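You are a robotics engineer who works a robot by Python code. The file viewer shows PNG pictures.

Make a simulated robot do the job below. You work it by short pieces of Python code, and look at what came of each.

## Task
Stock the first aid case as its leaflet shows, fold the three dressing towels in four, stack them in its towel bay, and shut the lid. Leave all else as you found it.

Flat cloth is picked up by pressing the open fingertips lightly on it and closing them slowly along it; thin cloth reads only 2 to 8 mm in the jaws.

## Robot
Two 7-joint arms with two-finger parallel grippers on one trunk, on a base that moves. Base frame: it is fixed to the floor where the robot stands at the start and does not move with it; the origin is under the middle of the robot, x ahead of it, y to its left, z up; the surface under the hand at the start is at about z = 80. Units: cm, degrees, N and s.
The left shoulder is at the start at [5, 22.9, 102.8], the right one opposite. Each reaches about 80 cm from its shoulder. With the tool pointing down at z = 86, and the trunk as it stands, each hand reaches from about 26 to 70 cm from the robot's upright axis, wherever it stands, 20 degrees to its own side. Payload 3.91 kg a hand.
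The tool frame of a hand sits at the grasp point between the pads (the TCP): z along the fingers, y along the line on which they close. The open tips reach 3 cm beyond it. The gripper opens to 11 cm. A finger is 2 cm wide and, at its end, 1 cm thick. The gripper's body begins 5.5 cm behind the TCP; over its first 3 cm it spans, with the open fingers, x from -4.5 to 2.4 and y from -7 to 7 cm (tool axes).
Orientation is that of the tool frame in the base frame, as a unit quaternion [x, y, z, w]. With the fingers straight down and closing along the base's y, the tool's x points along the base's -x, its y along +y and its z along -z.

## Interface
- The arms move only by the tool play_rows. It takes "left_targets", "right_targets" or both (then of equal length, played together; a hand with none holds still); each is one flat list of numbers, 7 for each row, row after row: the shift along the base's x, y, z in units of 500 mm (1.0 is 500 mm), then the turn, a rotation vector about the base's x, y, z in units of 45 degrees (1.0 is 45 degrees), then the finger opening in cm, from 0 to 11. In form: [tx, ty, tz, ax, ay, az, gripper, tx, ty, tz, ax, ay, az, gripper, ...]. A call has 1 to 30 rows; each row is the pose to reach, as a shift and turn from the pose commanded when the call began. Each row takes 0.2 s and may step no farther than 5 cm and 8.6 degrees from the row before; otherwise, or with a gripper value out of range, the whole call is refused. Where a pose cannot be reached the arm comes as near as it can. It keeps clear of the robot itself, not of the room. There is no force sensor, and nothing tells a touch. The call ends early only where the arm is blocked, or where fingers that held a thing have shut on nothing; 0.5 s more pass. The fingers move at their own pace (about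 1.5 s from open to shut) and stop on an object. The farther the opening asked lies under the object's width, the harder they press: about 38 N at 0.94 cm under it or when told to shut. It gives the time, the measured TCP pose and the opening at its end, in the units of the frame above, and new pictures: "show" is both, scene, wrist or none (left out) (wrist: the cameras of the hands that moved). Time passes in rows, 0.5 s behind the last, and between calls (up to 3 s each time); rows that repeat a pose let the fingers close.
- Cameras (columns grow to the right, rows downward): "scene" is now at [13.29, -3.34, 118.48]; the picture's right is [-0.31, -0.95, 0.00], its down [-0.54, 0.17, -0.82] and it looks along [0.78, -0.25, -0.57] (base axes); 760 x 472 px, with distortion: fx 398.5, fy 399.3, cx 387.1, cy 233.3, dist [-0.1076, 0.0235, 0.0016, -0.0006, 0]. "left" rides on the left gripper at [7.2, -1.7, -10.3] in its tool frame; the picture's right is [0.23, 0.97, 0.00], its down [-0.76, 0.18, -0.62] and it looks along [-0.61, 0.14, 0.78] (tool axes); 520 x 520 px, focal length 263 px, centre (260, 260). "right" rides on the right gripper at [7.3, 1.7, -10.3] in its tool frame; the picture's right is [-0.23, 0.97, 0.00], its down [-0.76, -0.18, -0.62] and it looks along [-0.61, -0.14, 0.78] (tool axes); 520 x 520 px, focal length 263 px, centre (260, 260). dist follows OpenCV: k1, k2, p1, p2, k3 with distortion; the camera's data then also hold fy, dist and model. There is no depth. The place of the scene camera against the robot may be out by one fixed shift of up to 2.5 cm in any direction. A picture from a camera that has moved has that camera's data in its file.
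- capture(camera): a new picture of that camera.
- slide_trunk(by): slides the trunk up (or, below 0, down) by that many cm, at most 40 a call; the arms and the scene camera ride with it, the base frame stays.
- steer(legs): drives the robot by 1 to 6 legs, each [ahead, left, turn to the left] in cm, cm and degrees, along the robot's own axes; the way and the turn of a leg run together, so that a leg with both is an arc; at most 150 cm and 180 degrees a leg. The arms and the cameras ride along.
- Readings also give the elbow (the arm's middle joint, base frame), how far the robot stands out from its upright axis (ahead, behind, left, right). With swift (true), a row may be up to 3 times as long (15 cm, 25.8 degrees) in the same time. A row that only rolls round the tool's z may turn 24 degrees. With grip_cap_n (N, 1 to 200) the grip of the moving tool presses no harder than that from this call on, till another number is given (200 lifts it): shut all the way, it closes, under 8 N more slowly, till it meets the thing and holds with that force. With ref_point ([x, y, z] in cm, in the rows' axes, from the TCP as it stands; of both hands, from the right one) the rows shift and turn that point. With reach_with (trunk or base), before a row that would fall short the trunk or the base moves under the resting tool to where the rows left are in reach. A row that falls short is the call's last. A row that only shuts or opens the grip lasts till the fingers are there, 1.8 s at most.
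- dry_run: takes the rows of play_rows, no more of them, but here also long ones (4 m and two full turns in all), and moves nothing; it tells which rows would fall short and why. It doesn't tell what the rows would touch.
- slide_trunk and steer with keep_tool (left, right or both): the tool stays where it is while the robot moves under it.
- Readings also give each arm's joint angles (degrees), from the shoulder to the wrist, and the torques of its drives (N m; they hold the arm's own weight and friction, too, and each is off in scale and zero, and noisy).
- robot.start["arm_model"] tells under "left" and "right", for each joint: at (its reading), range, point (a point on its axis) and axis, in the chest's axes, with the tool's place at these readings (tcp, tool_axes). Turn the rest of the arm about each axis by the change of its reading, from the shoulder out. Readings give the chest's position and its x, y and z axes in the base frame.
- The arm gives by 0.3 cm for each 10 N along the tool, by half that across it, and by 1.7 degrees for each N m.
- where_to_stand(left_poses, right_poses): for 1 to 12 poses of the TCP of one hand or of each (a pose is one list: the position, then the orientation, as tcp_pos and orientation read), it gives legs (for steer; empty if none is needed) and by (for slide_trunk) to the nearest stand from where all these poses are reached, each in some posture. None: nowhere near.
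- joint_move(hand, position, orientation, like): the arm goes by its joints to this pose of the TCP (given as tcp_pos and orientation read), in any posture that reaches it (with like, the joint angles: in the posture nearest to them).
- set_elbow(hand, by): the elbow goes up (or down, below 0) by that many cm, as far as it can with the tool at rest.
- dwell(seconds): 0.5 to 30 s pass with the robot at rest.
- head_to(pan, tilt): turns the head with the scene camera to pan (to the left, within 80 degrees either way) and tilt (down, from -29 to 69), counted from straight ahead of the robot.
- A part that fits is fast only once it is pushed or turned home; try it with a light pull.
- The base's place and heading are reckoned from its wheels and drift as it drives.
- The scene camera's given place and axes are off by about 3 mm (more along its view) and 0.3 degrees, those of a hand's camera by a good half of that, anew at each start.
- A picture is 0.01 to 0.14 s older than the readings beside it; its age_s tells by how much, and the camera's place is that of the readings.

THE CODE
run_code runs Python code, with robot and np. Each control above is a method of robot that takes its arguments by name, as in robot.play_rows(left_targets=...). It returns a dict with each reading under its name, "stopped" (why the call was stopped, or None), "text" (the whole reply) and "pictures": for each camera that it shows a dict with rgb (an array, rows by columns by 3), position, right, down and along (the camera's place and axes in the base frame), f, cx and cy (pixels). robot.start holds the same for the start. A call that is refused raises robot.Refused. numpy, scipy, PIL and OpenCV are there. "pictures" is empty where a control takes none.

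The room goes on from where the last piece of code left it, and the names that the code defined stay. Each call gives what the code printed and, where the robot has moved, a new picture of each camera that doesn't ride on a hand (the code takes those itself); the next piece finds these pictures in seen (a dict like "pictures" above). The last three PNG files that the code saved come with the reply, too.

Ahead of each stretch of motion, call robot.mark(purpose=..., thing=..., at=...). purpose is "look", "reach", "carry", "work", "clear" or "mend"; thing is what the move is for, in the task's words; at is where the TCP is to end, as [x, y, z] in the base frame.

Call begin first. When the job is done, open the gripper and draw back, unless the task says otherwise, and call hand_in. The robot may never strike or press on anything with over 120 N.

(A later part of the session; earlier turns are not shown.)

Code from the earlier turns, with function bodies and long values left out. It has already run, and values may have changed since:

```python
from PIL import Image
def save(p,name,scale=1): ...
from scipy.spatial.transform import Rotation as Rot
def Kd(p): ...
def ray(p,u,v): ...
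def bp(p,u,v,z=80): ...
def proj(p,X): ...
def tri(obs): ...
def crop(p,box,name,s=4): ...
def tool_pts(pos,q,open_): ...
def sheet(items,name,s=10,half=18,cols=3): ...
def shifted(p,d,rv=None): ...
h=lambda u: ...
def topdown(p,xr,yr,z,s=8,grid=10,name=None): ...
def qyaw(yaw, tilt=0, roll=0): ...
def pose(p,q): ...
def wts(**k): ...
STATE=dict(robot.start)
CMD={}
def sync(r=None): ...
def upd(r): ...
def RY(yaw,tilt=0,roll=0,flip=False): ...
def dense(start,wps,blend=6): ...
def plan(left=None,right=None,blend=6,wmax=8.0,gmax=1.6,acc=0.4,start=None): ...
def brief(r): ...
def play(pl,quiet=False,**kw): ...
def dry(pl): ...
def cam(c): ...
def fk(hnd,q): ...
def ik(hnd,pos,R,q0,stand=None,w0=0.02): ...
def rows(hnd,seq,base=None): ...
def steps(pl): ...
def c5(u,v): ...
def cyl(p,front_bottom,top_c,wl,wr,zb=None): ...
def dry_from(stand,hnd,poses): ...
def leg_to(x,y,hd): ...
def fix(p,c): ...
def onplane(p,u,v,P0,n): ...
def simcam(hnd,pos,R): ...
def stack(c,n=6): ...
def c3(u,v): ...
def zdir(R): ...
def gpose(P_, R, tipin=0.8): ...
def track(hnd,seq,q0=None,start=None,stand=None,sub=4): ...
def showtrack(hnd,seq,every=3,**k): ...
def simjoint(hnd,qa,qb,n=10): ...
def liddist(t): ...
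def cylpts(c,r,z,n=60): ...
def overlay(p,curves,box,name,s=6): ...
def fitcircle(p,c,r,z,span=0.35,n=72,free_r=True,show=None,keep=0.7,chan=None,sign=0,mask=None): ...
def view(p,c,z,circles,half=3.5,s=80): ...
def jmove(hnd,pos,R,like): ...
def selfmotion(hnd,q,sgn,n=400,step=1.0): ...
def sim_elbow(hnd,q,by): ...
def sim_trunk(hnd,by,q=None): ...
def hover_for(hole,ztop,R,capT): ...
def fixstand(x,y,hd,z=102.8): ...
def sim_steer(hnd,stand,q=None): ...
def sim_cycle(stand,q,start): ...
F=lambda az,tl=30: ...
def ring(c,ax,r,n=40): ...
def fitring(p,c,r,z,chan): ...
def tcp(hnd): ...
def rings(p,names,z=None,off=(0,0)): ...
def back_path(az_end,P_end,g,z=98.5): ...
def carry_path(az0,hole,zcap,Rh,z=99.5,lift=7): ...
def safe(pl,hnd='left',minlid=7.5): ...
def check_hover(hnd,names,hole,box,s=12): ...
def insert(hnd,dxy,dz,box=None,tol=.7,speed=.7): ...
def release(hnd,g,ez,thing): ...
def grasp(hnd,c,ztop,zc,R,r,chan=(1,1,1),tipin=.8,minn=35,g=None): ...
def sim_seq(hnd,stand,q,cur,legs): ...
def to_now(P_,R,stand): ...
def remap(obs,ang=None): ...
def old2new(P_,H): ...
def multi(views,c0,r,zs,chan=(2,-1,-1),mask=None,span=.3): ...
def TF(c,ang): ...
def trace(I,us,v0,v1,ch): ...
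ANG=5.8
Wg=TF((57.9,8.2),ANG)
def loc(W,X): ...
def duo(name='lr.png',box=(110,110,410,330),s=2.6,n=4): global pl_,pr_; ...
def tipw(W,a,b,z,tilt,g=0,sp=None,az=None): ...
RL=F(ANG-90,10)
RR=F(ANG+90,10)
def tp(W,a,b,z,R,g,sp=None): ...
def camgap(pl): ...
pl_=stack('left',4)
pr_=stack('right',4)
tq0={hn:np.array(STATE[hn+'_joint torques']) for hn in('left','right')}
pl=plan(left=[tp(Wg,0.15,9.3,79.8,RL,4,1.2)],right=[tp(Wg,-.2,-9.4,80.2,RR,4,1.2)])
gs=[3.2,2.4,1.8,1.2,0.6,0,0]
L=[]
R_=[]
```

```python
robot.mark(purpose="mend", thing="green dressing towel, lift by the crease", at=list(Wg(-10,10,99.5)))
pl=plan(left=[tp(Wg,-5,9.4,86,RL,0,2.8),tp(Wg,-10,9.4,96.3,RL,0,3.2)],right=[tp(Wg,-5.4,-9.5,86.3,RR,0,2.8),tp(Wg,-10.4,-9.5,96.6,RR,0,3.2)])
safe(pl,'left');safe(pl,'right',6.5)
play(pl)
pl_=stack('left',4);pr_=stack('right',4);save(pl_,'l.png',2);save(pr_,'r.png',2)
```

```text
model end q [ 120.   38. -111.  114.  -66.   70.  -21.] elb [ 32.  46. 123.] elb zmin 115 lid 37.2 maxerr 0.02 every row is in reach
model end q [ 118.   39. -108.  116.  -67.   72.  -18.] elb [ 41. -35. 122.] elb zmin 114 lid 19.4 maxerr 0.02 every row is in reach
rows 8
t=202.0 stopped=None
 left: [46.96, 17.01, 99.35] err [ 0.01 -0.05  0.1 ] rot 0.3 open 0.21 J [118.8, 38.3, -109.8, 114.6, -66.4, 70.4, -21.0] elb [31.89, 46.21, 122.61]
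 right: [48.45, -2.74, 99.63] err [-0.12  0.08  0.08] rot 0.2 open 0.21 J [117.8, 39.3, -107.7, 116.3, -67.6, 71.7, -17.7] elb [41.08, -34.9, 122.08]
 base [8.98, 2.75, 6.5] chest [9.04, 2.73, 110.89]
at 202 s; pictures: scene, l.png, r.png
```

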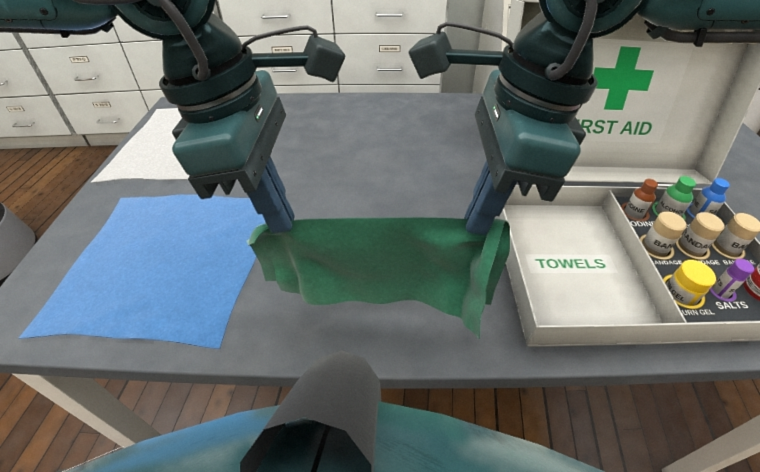

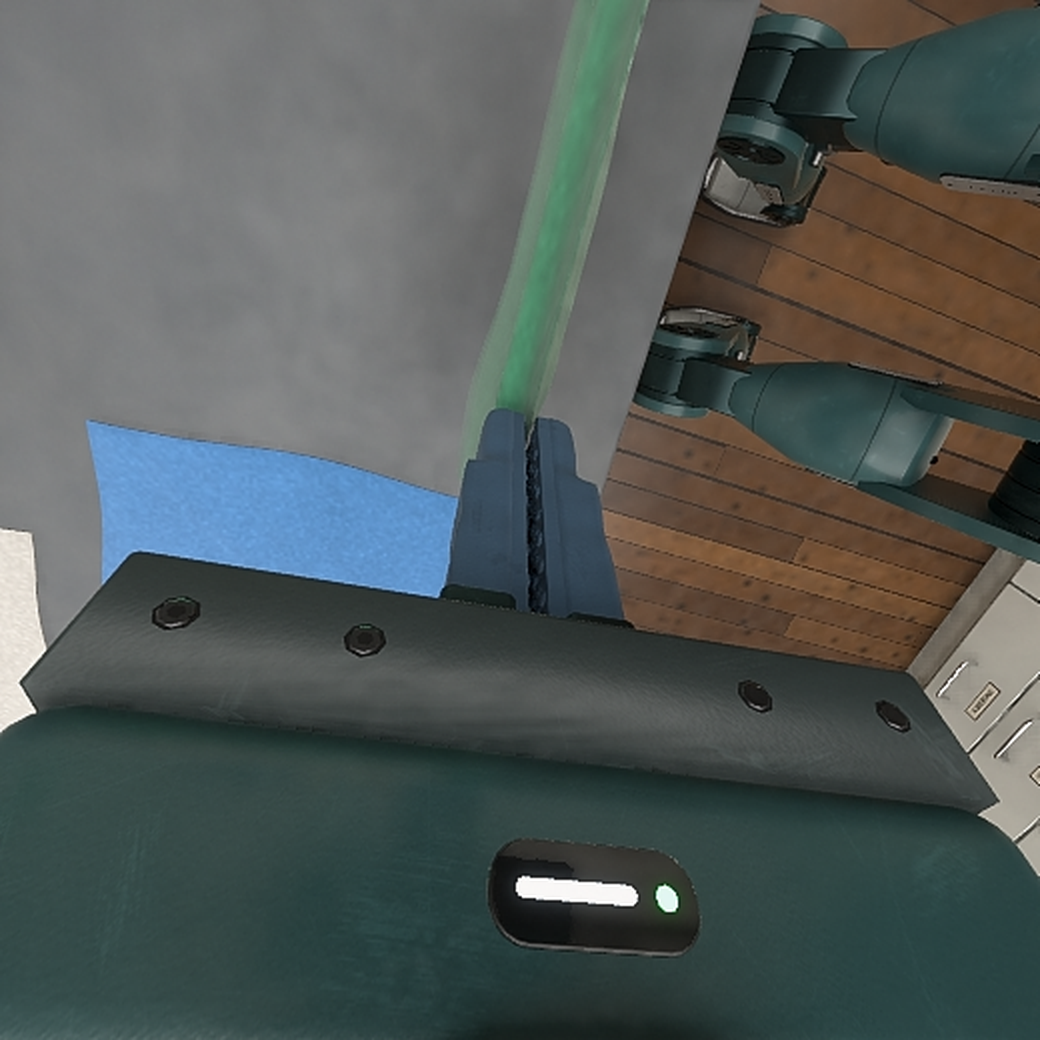

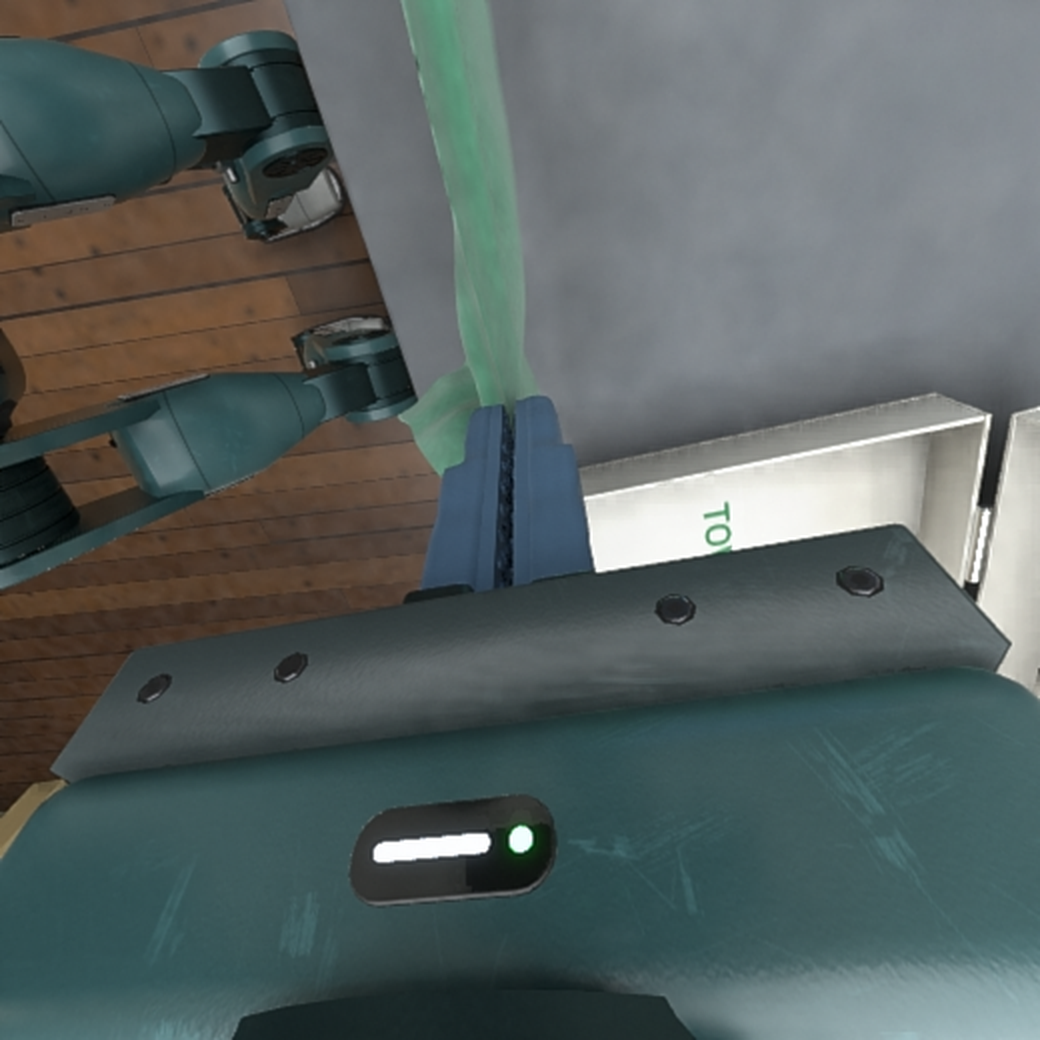

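```python
ps=stack('scene',8)
im=Image.fromarray(ps['rgb']).crop((235,200,525,350)).resize((1450,750),Image.BICUBIC)
a=np.array(im).astype(float);Image.fromarray(np.clip((a-30)*2,0,255).astype(np.uint8)).save('c.png')
n=Wg(1,0,0)-Wg(0,0,0)
for u,v in((310,304),(350,302),(410,301),(460,317),(478,335),(265,279),(297,293)):print(loc(Wg,onplane(ps,u,v,Wg(-10.7,0,0),n)))
```

```text
[-10.7    8.18  83.61]
[-10.7    3.29  84.17]
[-10.7   -3.86  84.52]
[-10.7  -10.26  81.18]
[-10.7  -13.26  76.87]
[-10.7   12.67  88.33]
[-10.7    9.41  85.8 ]
at 204 s; pictures: c.png
```

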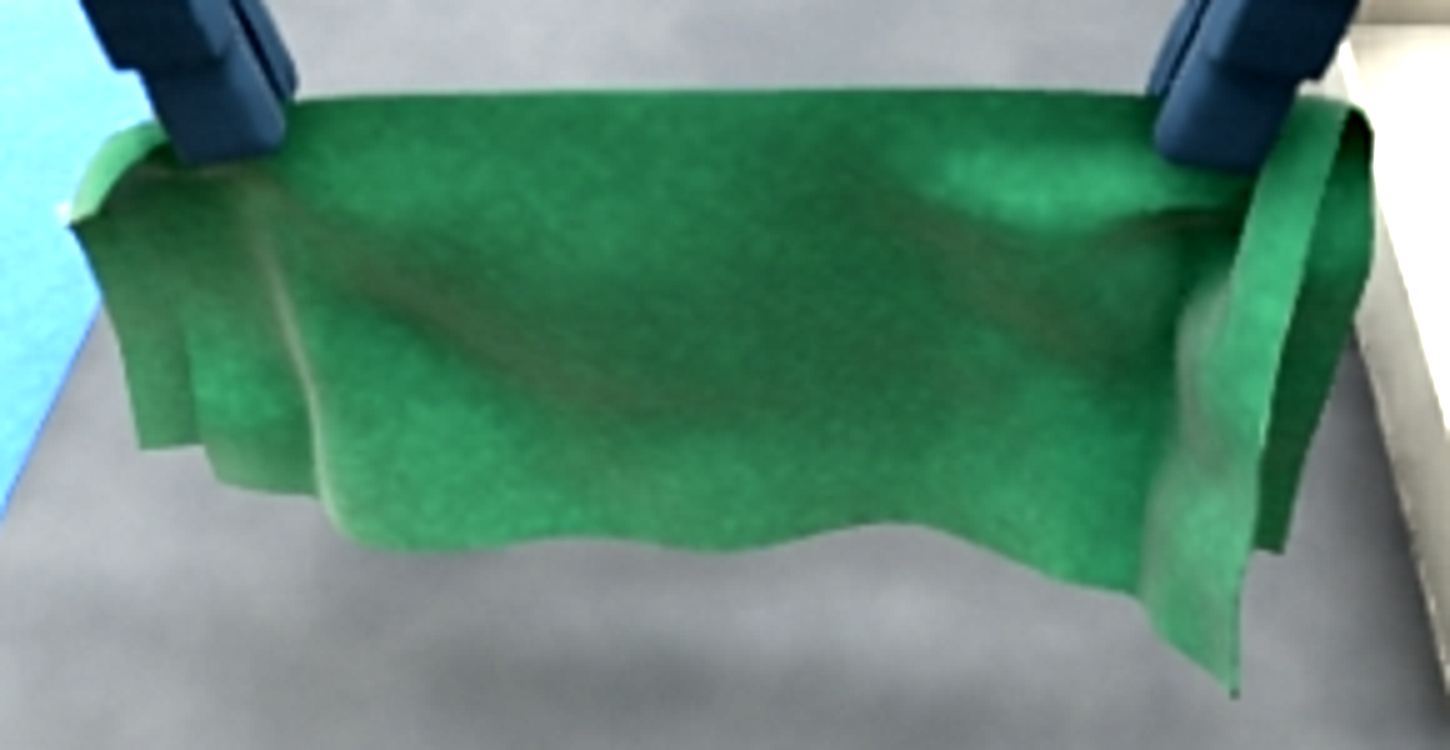

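```python
def rollb(R,deg,ang=None):
    a=np.radians(ANG if ang is None else ang);return Rot.from_rotvec(np.radians(deg)*np.array([-np.sin(a),np.cos(a),0]))*R
print(zdir(rollb(RL,20)))
robot.mark(purpose="work", thing="green dressing towel, lay down folded in two", at=list(Wg(3.5,10,83.7)))
pl=plan(left=[tp(Wg,-8.5,9.4,91.5,RL,0,2.6),tp(Wg,-2.5,9.4,84.3,rollb(RL,10),0,2.6),tp(Wg,2.6,9.4,80.8,rollb(RL,18),0,2.4)],right=[tp(Wg,-8.9,-9.5,91.8,RR,0,2.6),tp(Wg,-2.9,-9.5,84.6,rollb(RR,10),0,2.6),tp(Wg,2.2,-9.5,81.1,rollb(RR,18),0,2.4)])
safe(pl,'left');safe(pl,'right',8.5);print(camgap(pl))
play(pl)
pl_=stack('left',4);pr_=stack('right',4);ps=stack('scene',6);crop(ps,(250,220,510,360),'c.png',6)
```

```text
[-0.32 -0.21 -0.93]
model end q [  91.   16. -112.   58.  -58.   80.  -54.] elb [ 41.  36. 110.] elb zmin 110 lid 33.3 maxerr 0.02 every row is in reach
model end q [  91.   18. -111.   61.  -60.   80.  -51.] elb [ 47. -24. 110.] elb zmin 110 lid 9.2 maxerr 0.02 every row is in reach
[9.4 9.4 9.4 9.4 9.4 9.4 9.4 9.4 9.4 9.4]
rows 10
t=206.9 stopped=None
 left: [60.38, 18.27, 83.8] err [-0.01 -0.16  0.19] rot 0.1 open 0.21 J [90.6, 16.1, -111.9, 57.9, -58.2, 80.2, -54.1] elb [40.71, 36.32, 110.41]
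 right: [61.94, -1.34, 84.03] err [-0.07  0.12  0.12] rot 0.1 open 0.21 J [90.6, 18.5, -110.4, 61.5, -59.7, 79.8, -51.2] elb [47.29, -23.99, 110.5]
 base [8.98, 2.75, 6.5] chest [9.02, 2.71, 110.86]
at 207 s; pictures: scene, c.png
```

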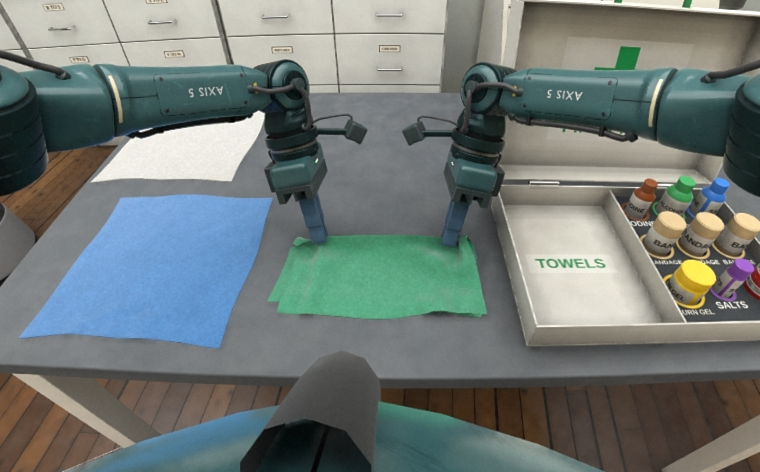

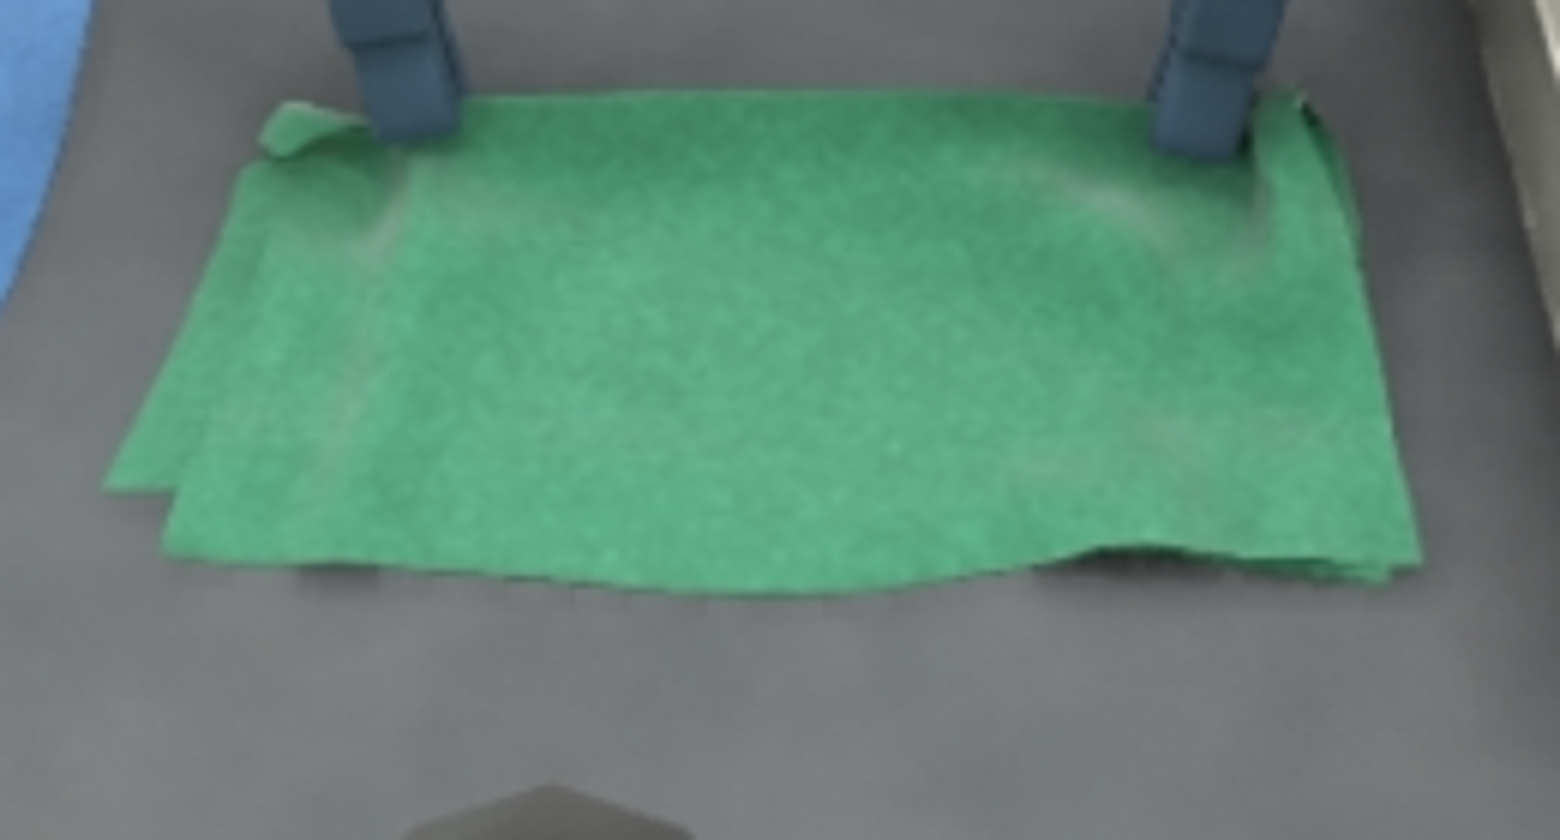

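```python
robot.mark(purpose="clear", thing="green dressing towel", at=list(Wg(1,10,92)))
cl,cr=CMD['left'],CMD['right']
da=(Wg(1,0,0)-Wg(0,0,0))
st={'left':[cl[0]+.4*da,cl[1],1.8],'right':[cr[0]+.4*da,cr[1],1.8]}
p2=plan(left=[tp(Wg,3.2,9.6,84.5,rollb(RL,12),3.4,2.4),tp(Wg,-2,10,89,F(ANG-50,14),5)],right=[tp(Wg,2.8,-9.5,84.8,rollb(RR,12),3.4,2.4),tp(Wg,2.5,-9,89,F(ANG+55,5),5)],start=st,blend=2)
pl={hn:[tuple(st[hn])]+p2[hn] for hn in st}
safe(pl,'left');safe(pl,'right',8.5);print(camgap(pl))
play(pl)
ps=stack('scene',6);crop(ps,(250,220,510,360),'c.png',6)
pl_=stack('left',4);pr_=stack('right',4);save(pl_,'l.png',2);save(pr_,'r.png',2)
```

```text
model end q [ 114.   33. -122.  106.  -78.   55.   15.] elb [ 34.  44. 121.] elb zmin 110 lid 33.2 maxerr 0.02 every row is in reach
model end q [ 109.   23. -117.   87.  -71.   67.    2.] elb [ 45. -27. 119.] elb zmin 110 lid 8.9 maxerr 0.01 every row is in reach
[ 9.4  9.4  9.5  9.8 10.5 11.2 12.1 13.  13.9 14.4]
rows 10
t=209.5 stopped=None
 left: [54.41, 18.49, 91.95] err [0.03 0.04 0.04] rot 0.3 open 4.9 J [115.9, 32.4, -123.5, 105.8, -76.2, 53.4, 14.4] elb [34.31, 43.99, 121.59]
 right: [61.13, -0.74, 91.99] err [-0.04 -0.01  0.  ] rot 0.5 open 5.04 J [109.5, 23.5, -118.0, 87.3, -70.5, 66.5, 2.0] elb [45.41, -26.99, 119.59]
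 base [8.98, 2.75, 6.5] chest [9.03, 2.74, 110.74]
at 210 s; pictures: scene, c.png, l.png, r.png
```

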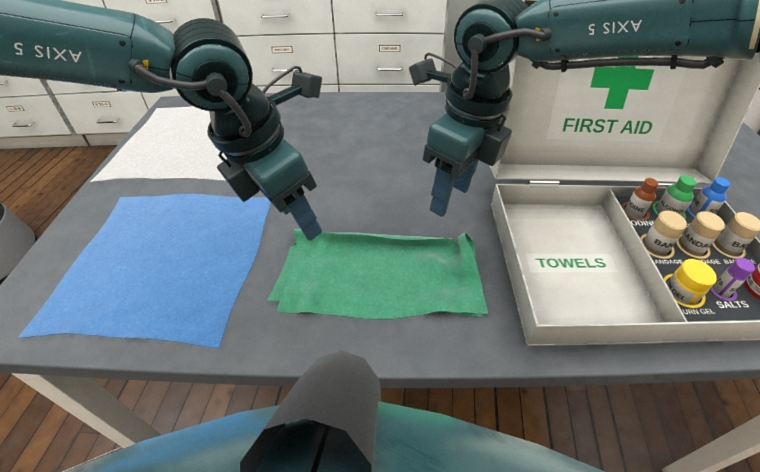

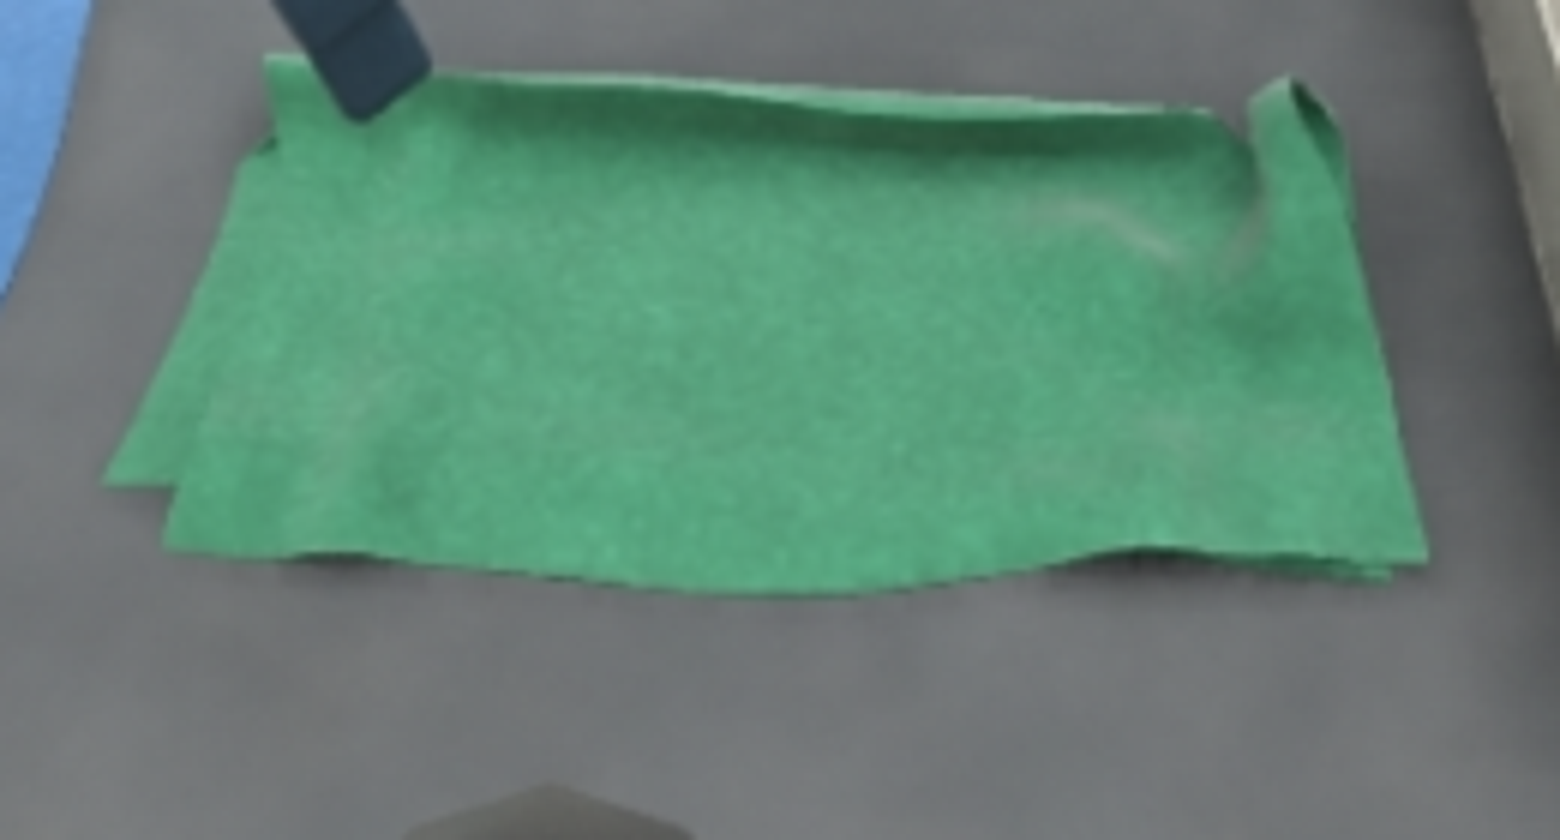

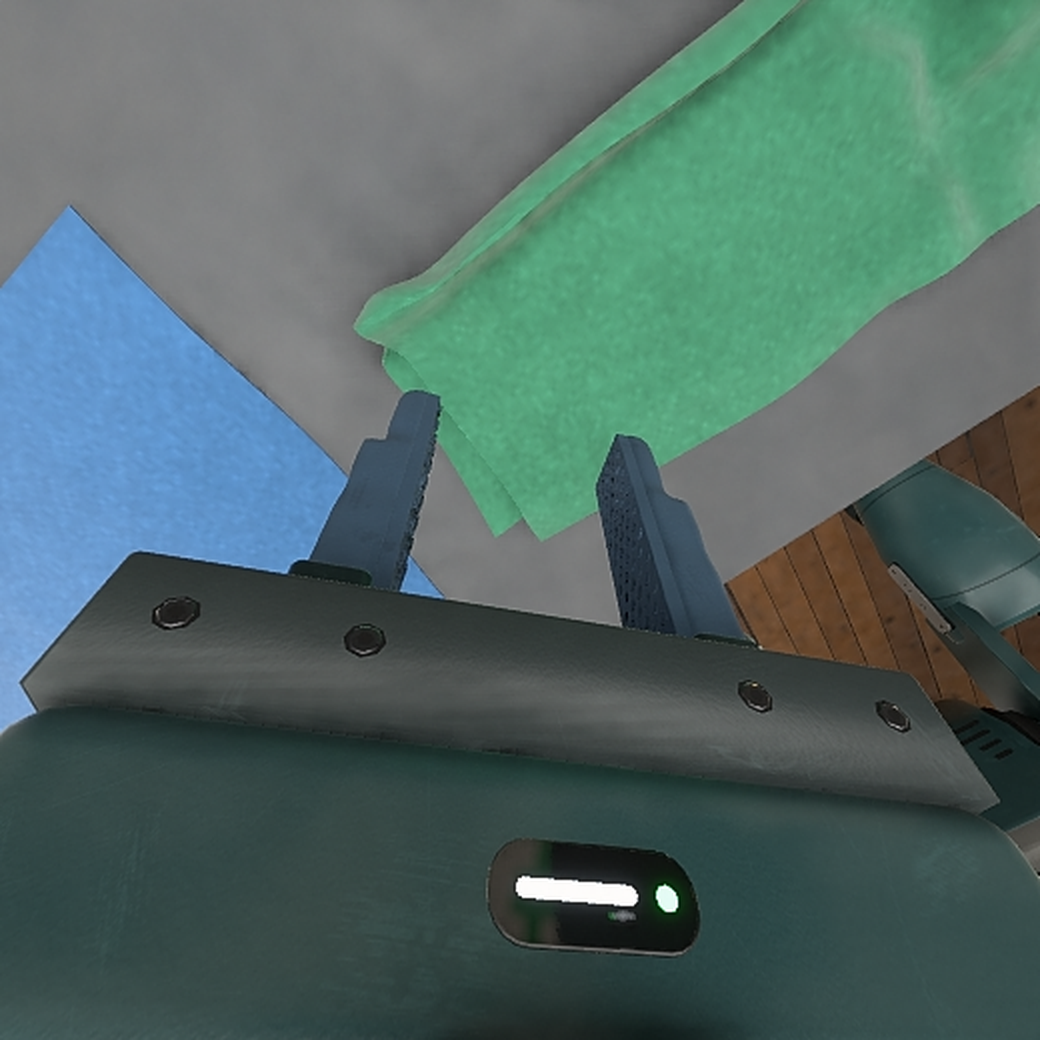

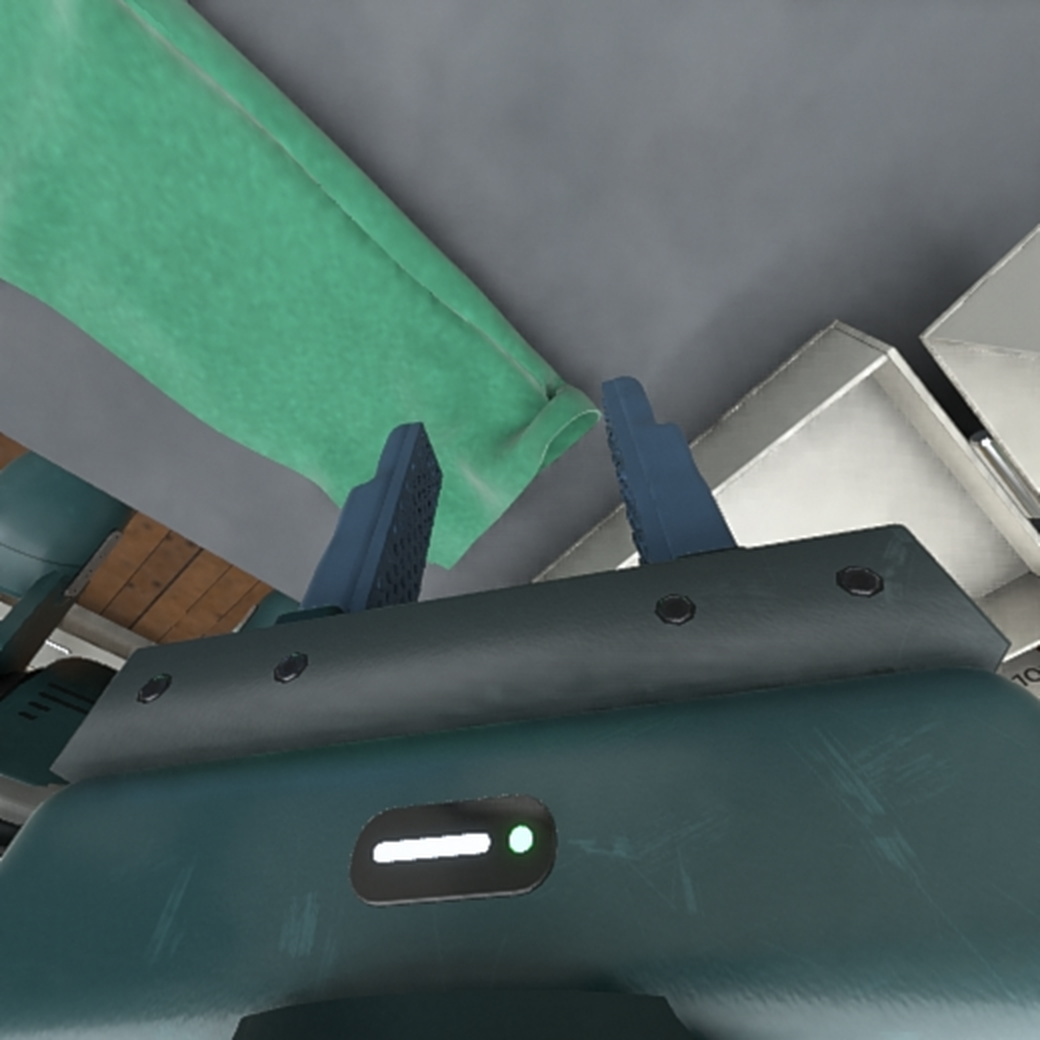

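```python
def cp(u,v,box,s): return box[0]+(u+.5)/s-.5, box[1]+(v+.5)/s-.5
bx=(250,220)
for n_,u,v,z in(('topNL',165,548,80.1),('lowNL',105,485,80),('topNR',1428,560,80.1),('lowNR',1390,578,80),('spL',240,165,80.2),('spLtop',265,57,81.8),('spR',1350,160,80.3),('nearmid',770,595,80.1),('spmid',780,85,81.6)):
    print(n_,loc(Wg,bp(ps,*cp(u,v,bx,6),z)))
print('L', [loc(Wg,bp(pl_,h(u),h(v),z)) for u,v,z in((541,541,80.1),(497,536,80),(385,360,80.2),(860,328,80.1),(600,118,80.7))])
print('R', [loc(Wg,bp(pr_,h(u),h(v),z)) for u,v,z in((447,568,80.4),(130,368,80.4),(300,103,81),(260,120,81.7))])
```

```text
topNL [-9.55 13.15 80.1 ]
lowNL [-7.87 14.87 80.  ]
topNR [ -9.46 -14.1   80.1 ]
lowNR [ -9.86 -13.24  80.  ]
spL [ 1.65 13.55 80.2 ]
spLtop [ 3.84 13.06 81.8 ]
spR [  2.12 -13.98  80.3 ]
nearmid [-10.46   0.03  80.1 ]
spmid [ 3.23  0.17 81.6 ]
L [array([-9.  , 13.38, 80.1 ]), array([-7.43, 14.96, 80.  ]), array([ 2.18, 13.42, 80.2 ]), array([-9.37, -3.74, 80.1 ]), array([ 3.65,  1.54, 80.7 ])]
R [array([ -9.04, -13.81,  80.4 ]), array([-9.65,  3.32, 80.4 ]), array([ 3.72,  2.04, 81.  ]), array([ 2.57,  2.58, 81.7 ])]
at 210 s; pictures: none, as the robot has not moved
```

```python
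RN=F(ANG,20);RFa=F(ANG,-10)
robot.mark(purpose="reach", thing="green dressing towel, midline", at=list(Wg(-9,0.3,82.8)))
pl=plan(left=[tp(Wg,-8.2,0.4,84,RN,5),tp(Wg,-7.9,0.4,81.6,RN,5,2),tp(Wg,-7.9,0.4,79.9,RN,5,1.0)],right=[tp(Wg,1.6,0.3,85,RFa,5),tp(Wg,1.2,0.5,82.2,RFa,5,2),tp(Wg,1.2,0.5,80.0,RFa,5,1.0)],blend=2)
def handpts(hn,p,R,g=5):
    s=-1 if hn=='left' else 1
    B=[[x,y,z] for x in(-2.4,0,2.4) for y in(-5.3,-2.6,0,2.6,5.3) for z in(-5.5,-8,-11)]+[[-4.5,y,z] for y in(-1.5,1.5) for z in(-5.5,-9)]
    B+=[[x,s*1.7+y,z] for x,z in((5.6,-11),(8.9,-9.2),(10.2,-11.5),(7,-14),(4,-14)) for y in(-2.2,0,2.2)]
    B+=[[4*np.cos(a),4*np.sin(a),z] for a in np.arange(0,6.28,.52) for z in(-12,-15,-19,-22)]
    B+=[[x,y*(g/2+1),z] for x in(-1,1) for y in(-1,1) for z in(3,0,-3)]
    return p+R.apply(np.array(B,float))
def handgap(pl):
    return np.round([np.linalg.norm(handpts('left',*a)[:,None]-handpts('right',*b)[None],axis=2).min() for a,b in zip(pl['left'],pl['right'])],1)
print(handgap(pl))
safe(pl,'left');safe(pl,'right',8.5)
```

```text
[8.5 6.4 4.1 2.9 1.3 2.  2.4 3.2 3.  3.  3.1 3.1]
model end q [ 111.    3. -130.  111. -106.   53.  112.] elb [ 41.  30. 120.] elb zmin 120 lid 36.4 maxerr 0.01 every row is in reach
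model end q [  96.   -1. -123.   59.  -57.   72.   50.] elb [ 47. -14. 113.] elb zmin 113 lid 18.4 maxerr 0.01 every row is in reach
at 210 s; pictures: scene
```

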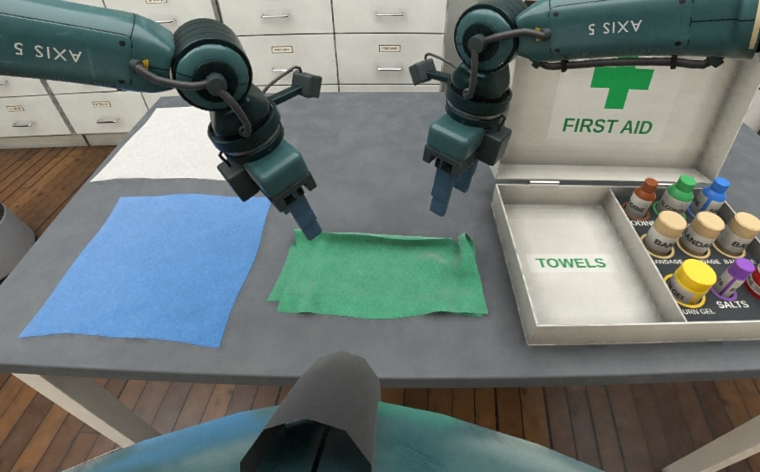

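```python
RN=F(ANG,28);RFa=F(ANG,-12)
pl=plan(left=[tp(Wg,-8,6,86,F(ANG-20,27),5),tp(Wg,-8.0,0.4,82.5,RN,5,3),tp(Wg,-7.8,0.4,80.0,RN,5,1.0)],right=[tp(Wg,2.5,-4.5,86.5,F(ANG+22,-8),5),tp(Wg,1.3,0.5,82.8,RFa,5,3),tp(Wg,1.2,0.5,80.0,RFa,5,1.0)],blend=2)
print(handgap(pl))
safe(pl,'left');safe(pl,'right',8.5);assert handgap(pl).min()>3.5
play(pl)
duo(box=(60,60,460,340),s=2)
```

```text
[9.1 7.8 7.1 7.3 7.  6.7 6.2 5.6 5.6 5.5 5.5 5.5]
model end q [ 103.    6. -125.  115. -121.   65.  120.] elb [ 41.  31. 117.] elb zmin 117 lid 38.5 maxerr 0.01 every row is in reach
model end q [  95.   -2. -123.   55.  -56.   75.   48.] elb [ 47. -13. 113.] elb zmin 113 lid 18.3 maxerr 0.01 every row is in reach
rows 12
t=212.1 stopped=None
 left: [48.68, 7.63, 82.96] err [-0.02 -0.04  0.31] rot 0.4 open 4.9 J [100.3, 8.2, -121.5, 115.0, -122.8, 68.8, 117.3] elb [41.5, 32.29, 115.41]
 right: [59.64, 8.97, 83.49] err [-0.02  0.09  0.56] rot 0.3 open 5.04 J [95.8, -2.3, -123.0, 55.3, -55.1, 74.9, 48.2] elb [46.9, -13.09, 112.9]
 base [8.98, 2.75, 6.5] chest [8.9, 2.72, 110.86]
at 212 s; pictures: scene, lr.png
```

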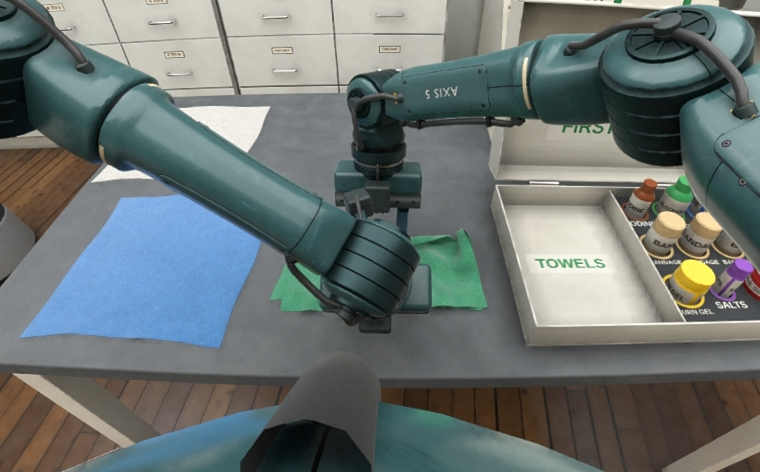

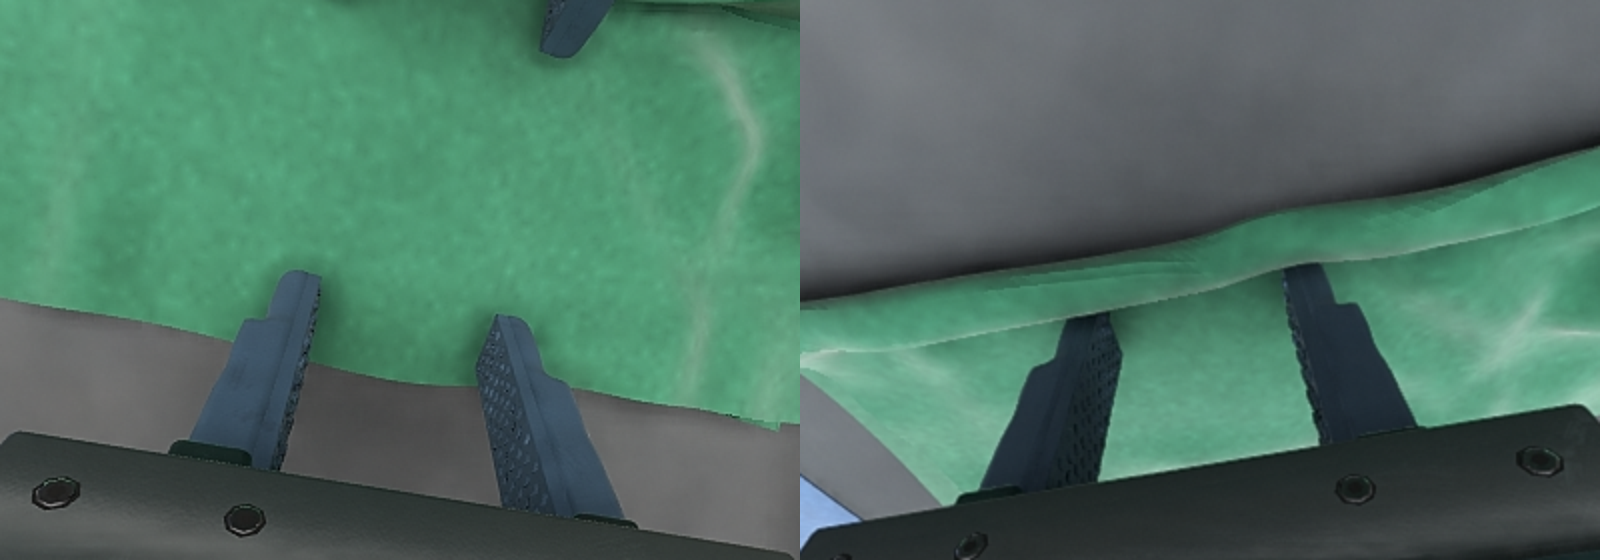

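```python
for u,v in((150,322),(230,340),(340,370),(450,386),(580,392),(700,408)):
    print(loc(Wg,bp(pl_,*cp(u,v,(60,60),2),79.9)))
R=Rot.from_quat(STATE['left_orientation']);T_=np.array(STATE['left_tcp_pos'])
print([loc(Wg,T_+R.apply([-1,s*3,3])) for s in(-1,1)])
ps=stack('scene',6);crop(ps,(250,220,510,360),'c.png',6);save(pl_,'l.png',2)
```

```text
[-9.01  7.22 79.9 ]
[-9.09  5.01 79.9 ]
[-9.36  1.79 79.9 ]
[-9.22 -1.57 79.9 ]
[-8.65 -5.69 79.9 ]
[-8.42 -9.83 79.9 ]
[array([-8.68,  3.36, 79.84]), array([-8.69, -2.64, 79.85])]
at 212 s; pictures: c.png, l.png
```

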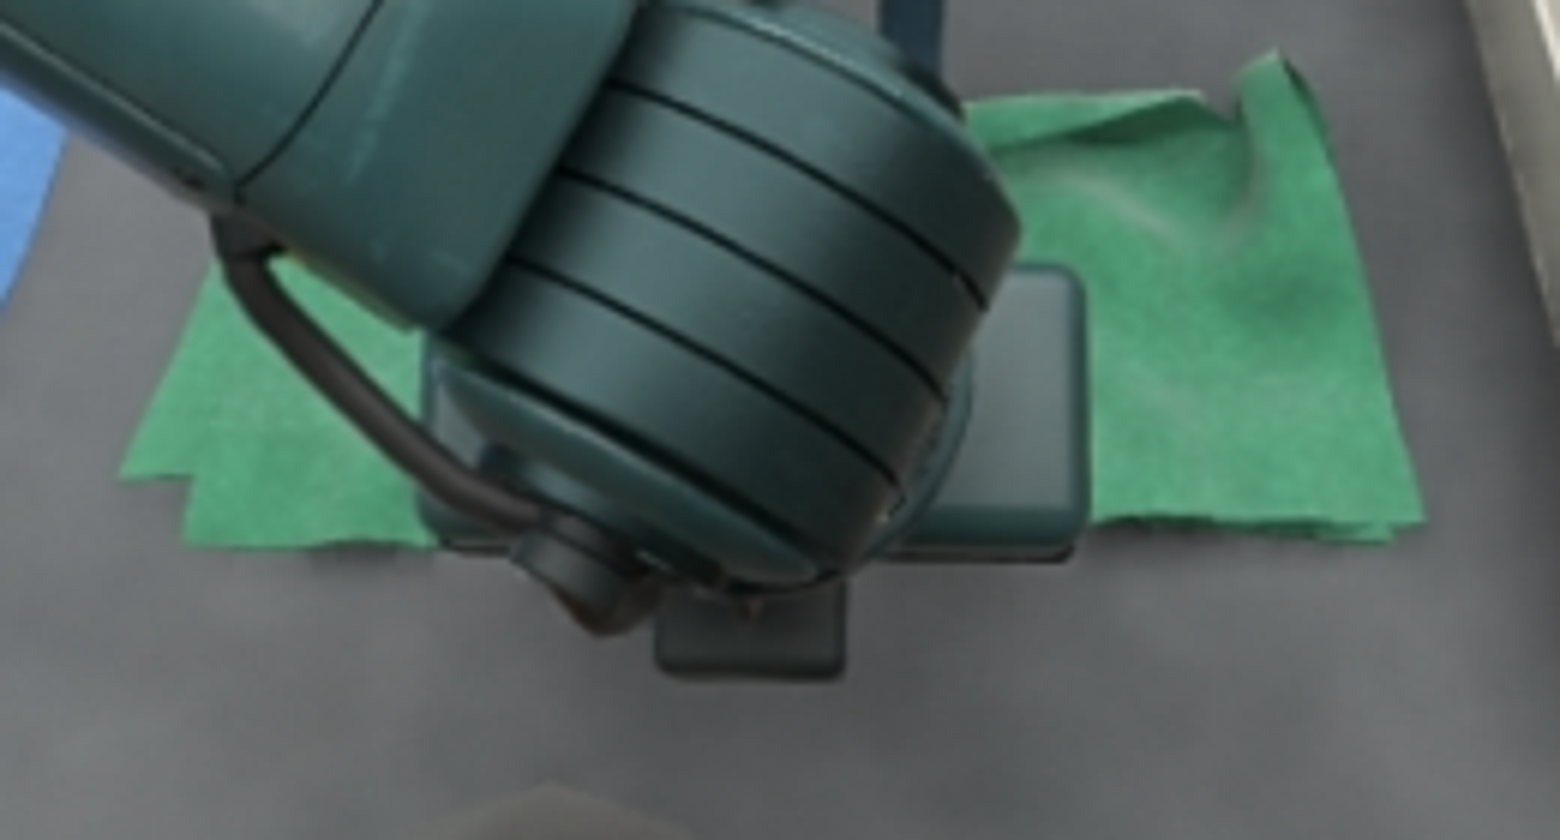

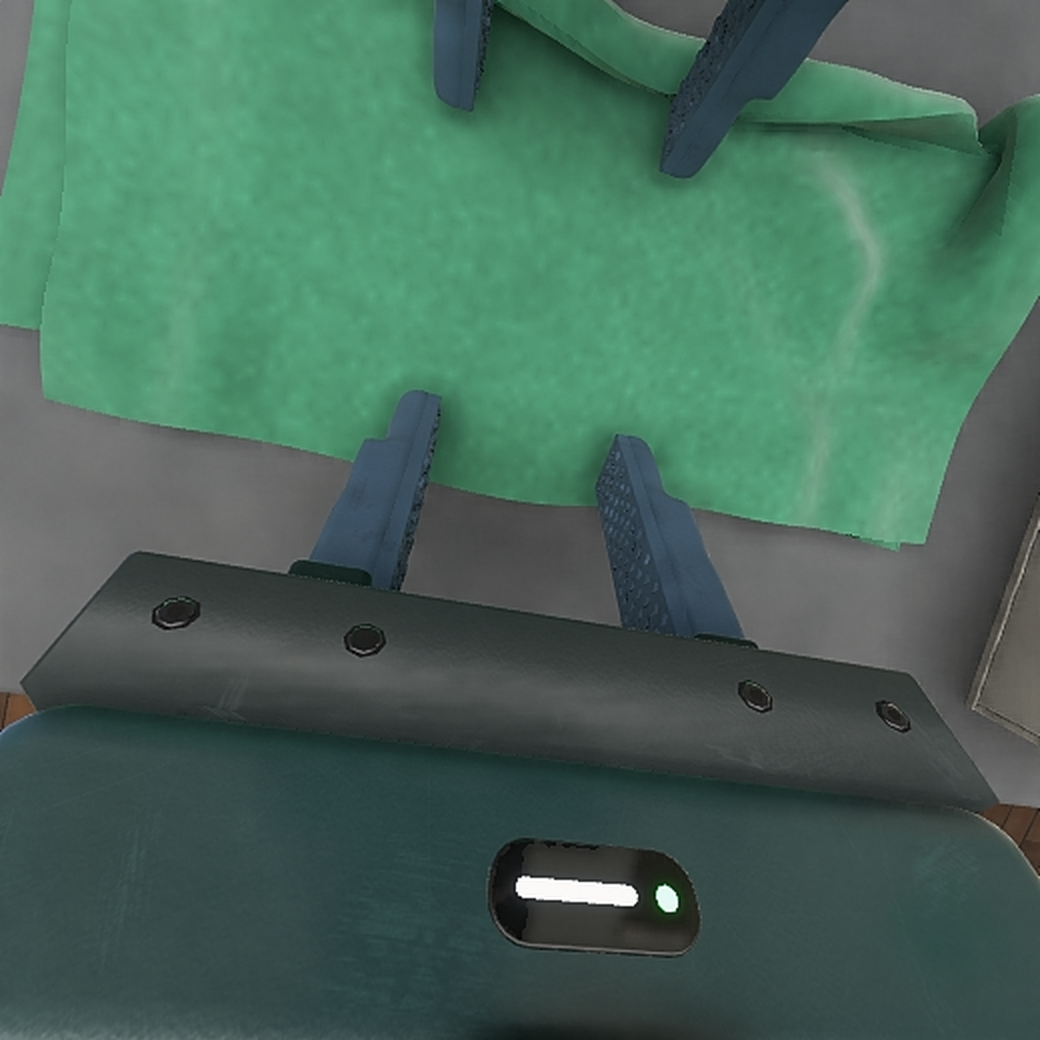

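```python
cr=CMD['right']
L=[tp(Wg,-7.7,0.4,80.9,RN,5),tp(Wg,-6.3,0.4,80.9,RN,5),tp(Wg,-6.2,0.4,79.95,RN,5),tp(Wg,-6.2,0.4,79.95,RN,5)]
R_=[tp(Wg,1.2,0.5,80.15,RFa,5)]*4
for g in [4.4,3.8,3.2,2.6,2.0,1.4,0.7,0,0]:
    L.append(tp(Wg,-6.2,0.4,79.95,RN,g));R_.append(tp(Wg,1.2,0.5,80.15,RFa,g))
pl={'left':L,'right':R_};print(handgap(pl))
robot.mark(purpose="work", thing="green dressing towel, pinch the midline", at=list(L[-1][0]))
play(pl)
pl_=stack('left',4);pr_=stack('right',4);save(pl_,'l.png',2);save(pr_,'r.png',2)
```

```text
[5.7 4.6 4.  4.  4.  4.  4.  4.  4.  4.  4.  4.  4. ]
rows 13
t=226.0 stopped=None
 left: [50.35, 7.84, 83.03] err [0.06 0.01 0.43] rot 0.6 open 0.99 J [100.9, 8.6, -122.0, 112.4, -121.9, 66.8, 114.9] elb [41.41, 32.5, 115.6]
 right: [59.67, 9.0, 83.72] err [0.01 0.12 0.64] rot 0.3 open 0.62 J [96.2, -2.1, -122.8, 55.6, -55.1, 75.0, 48.5] elb [46.89, -13.1, 113.0]
 base [8.98, 2.75, 6.5] chest [8.91, 2.73, 110.79]
at 226 s; pictures: scene, l.png, r.png
```

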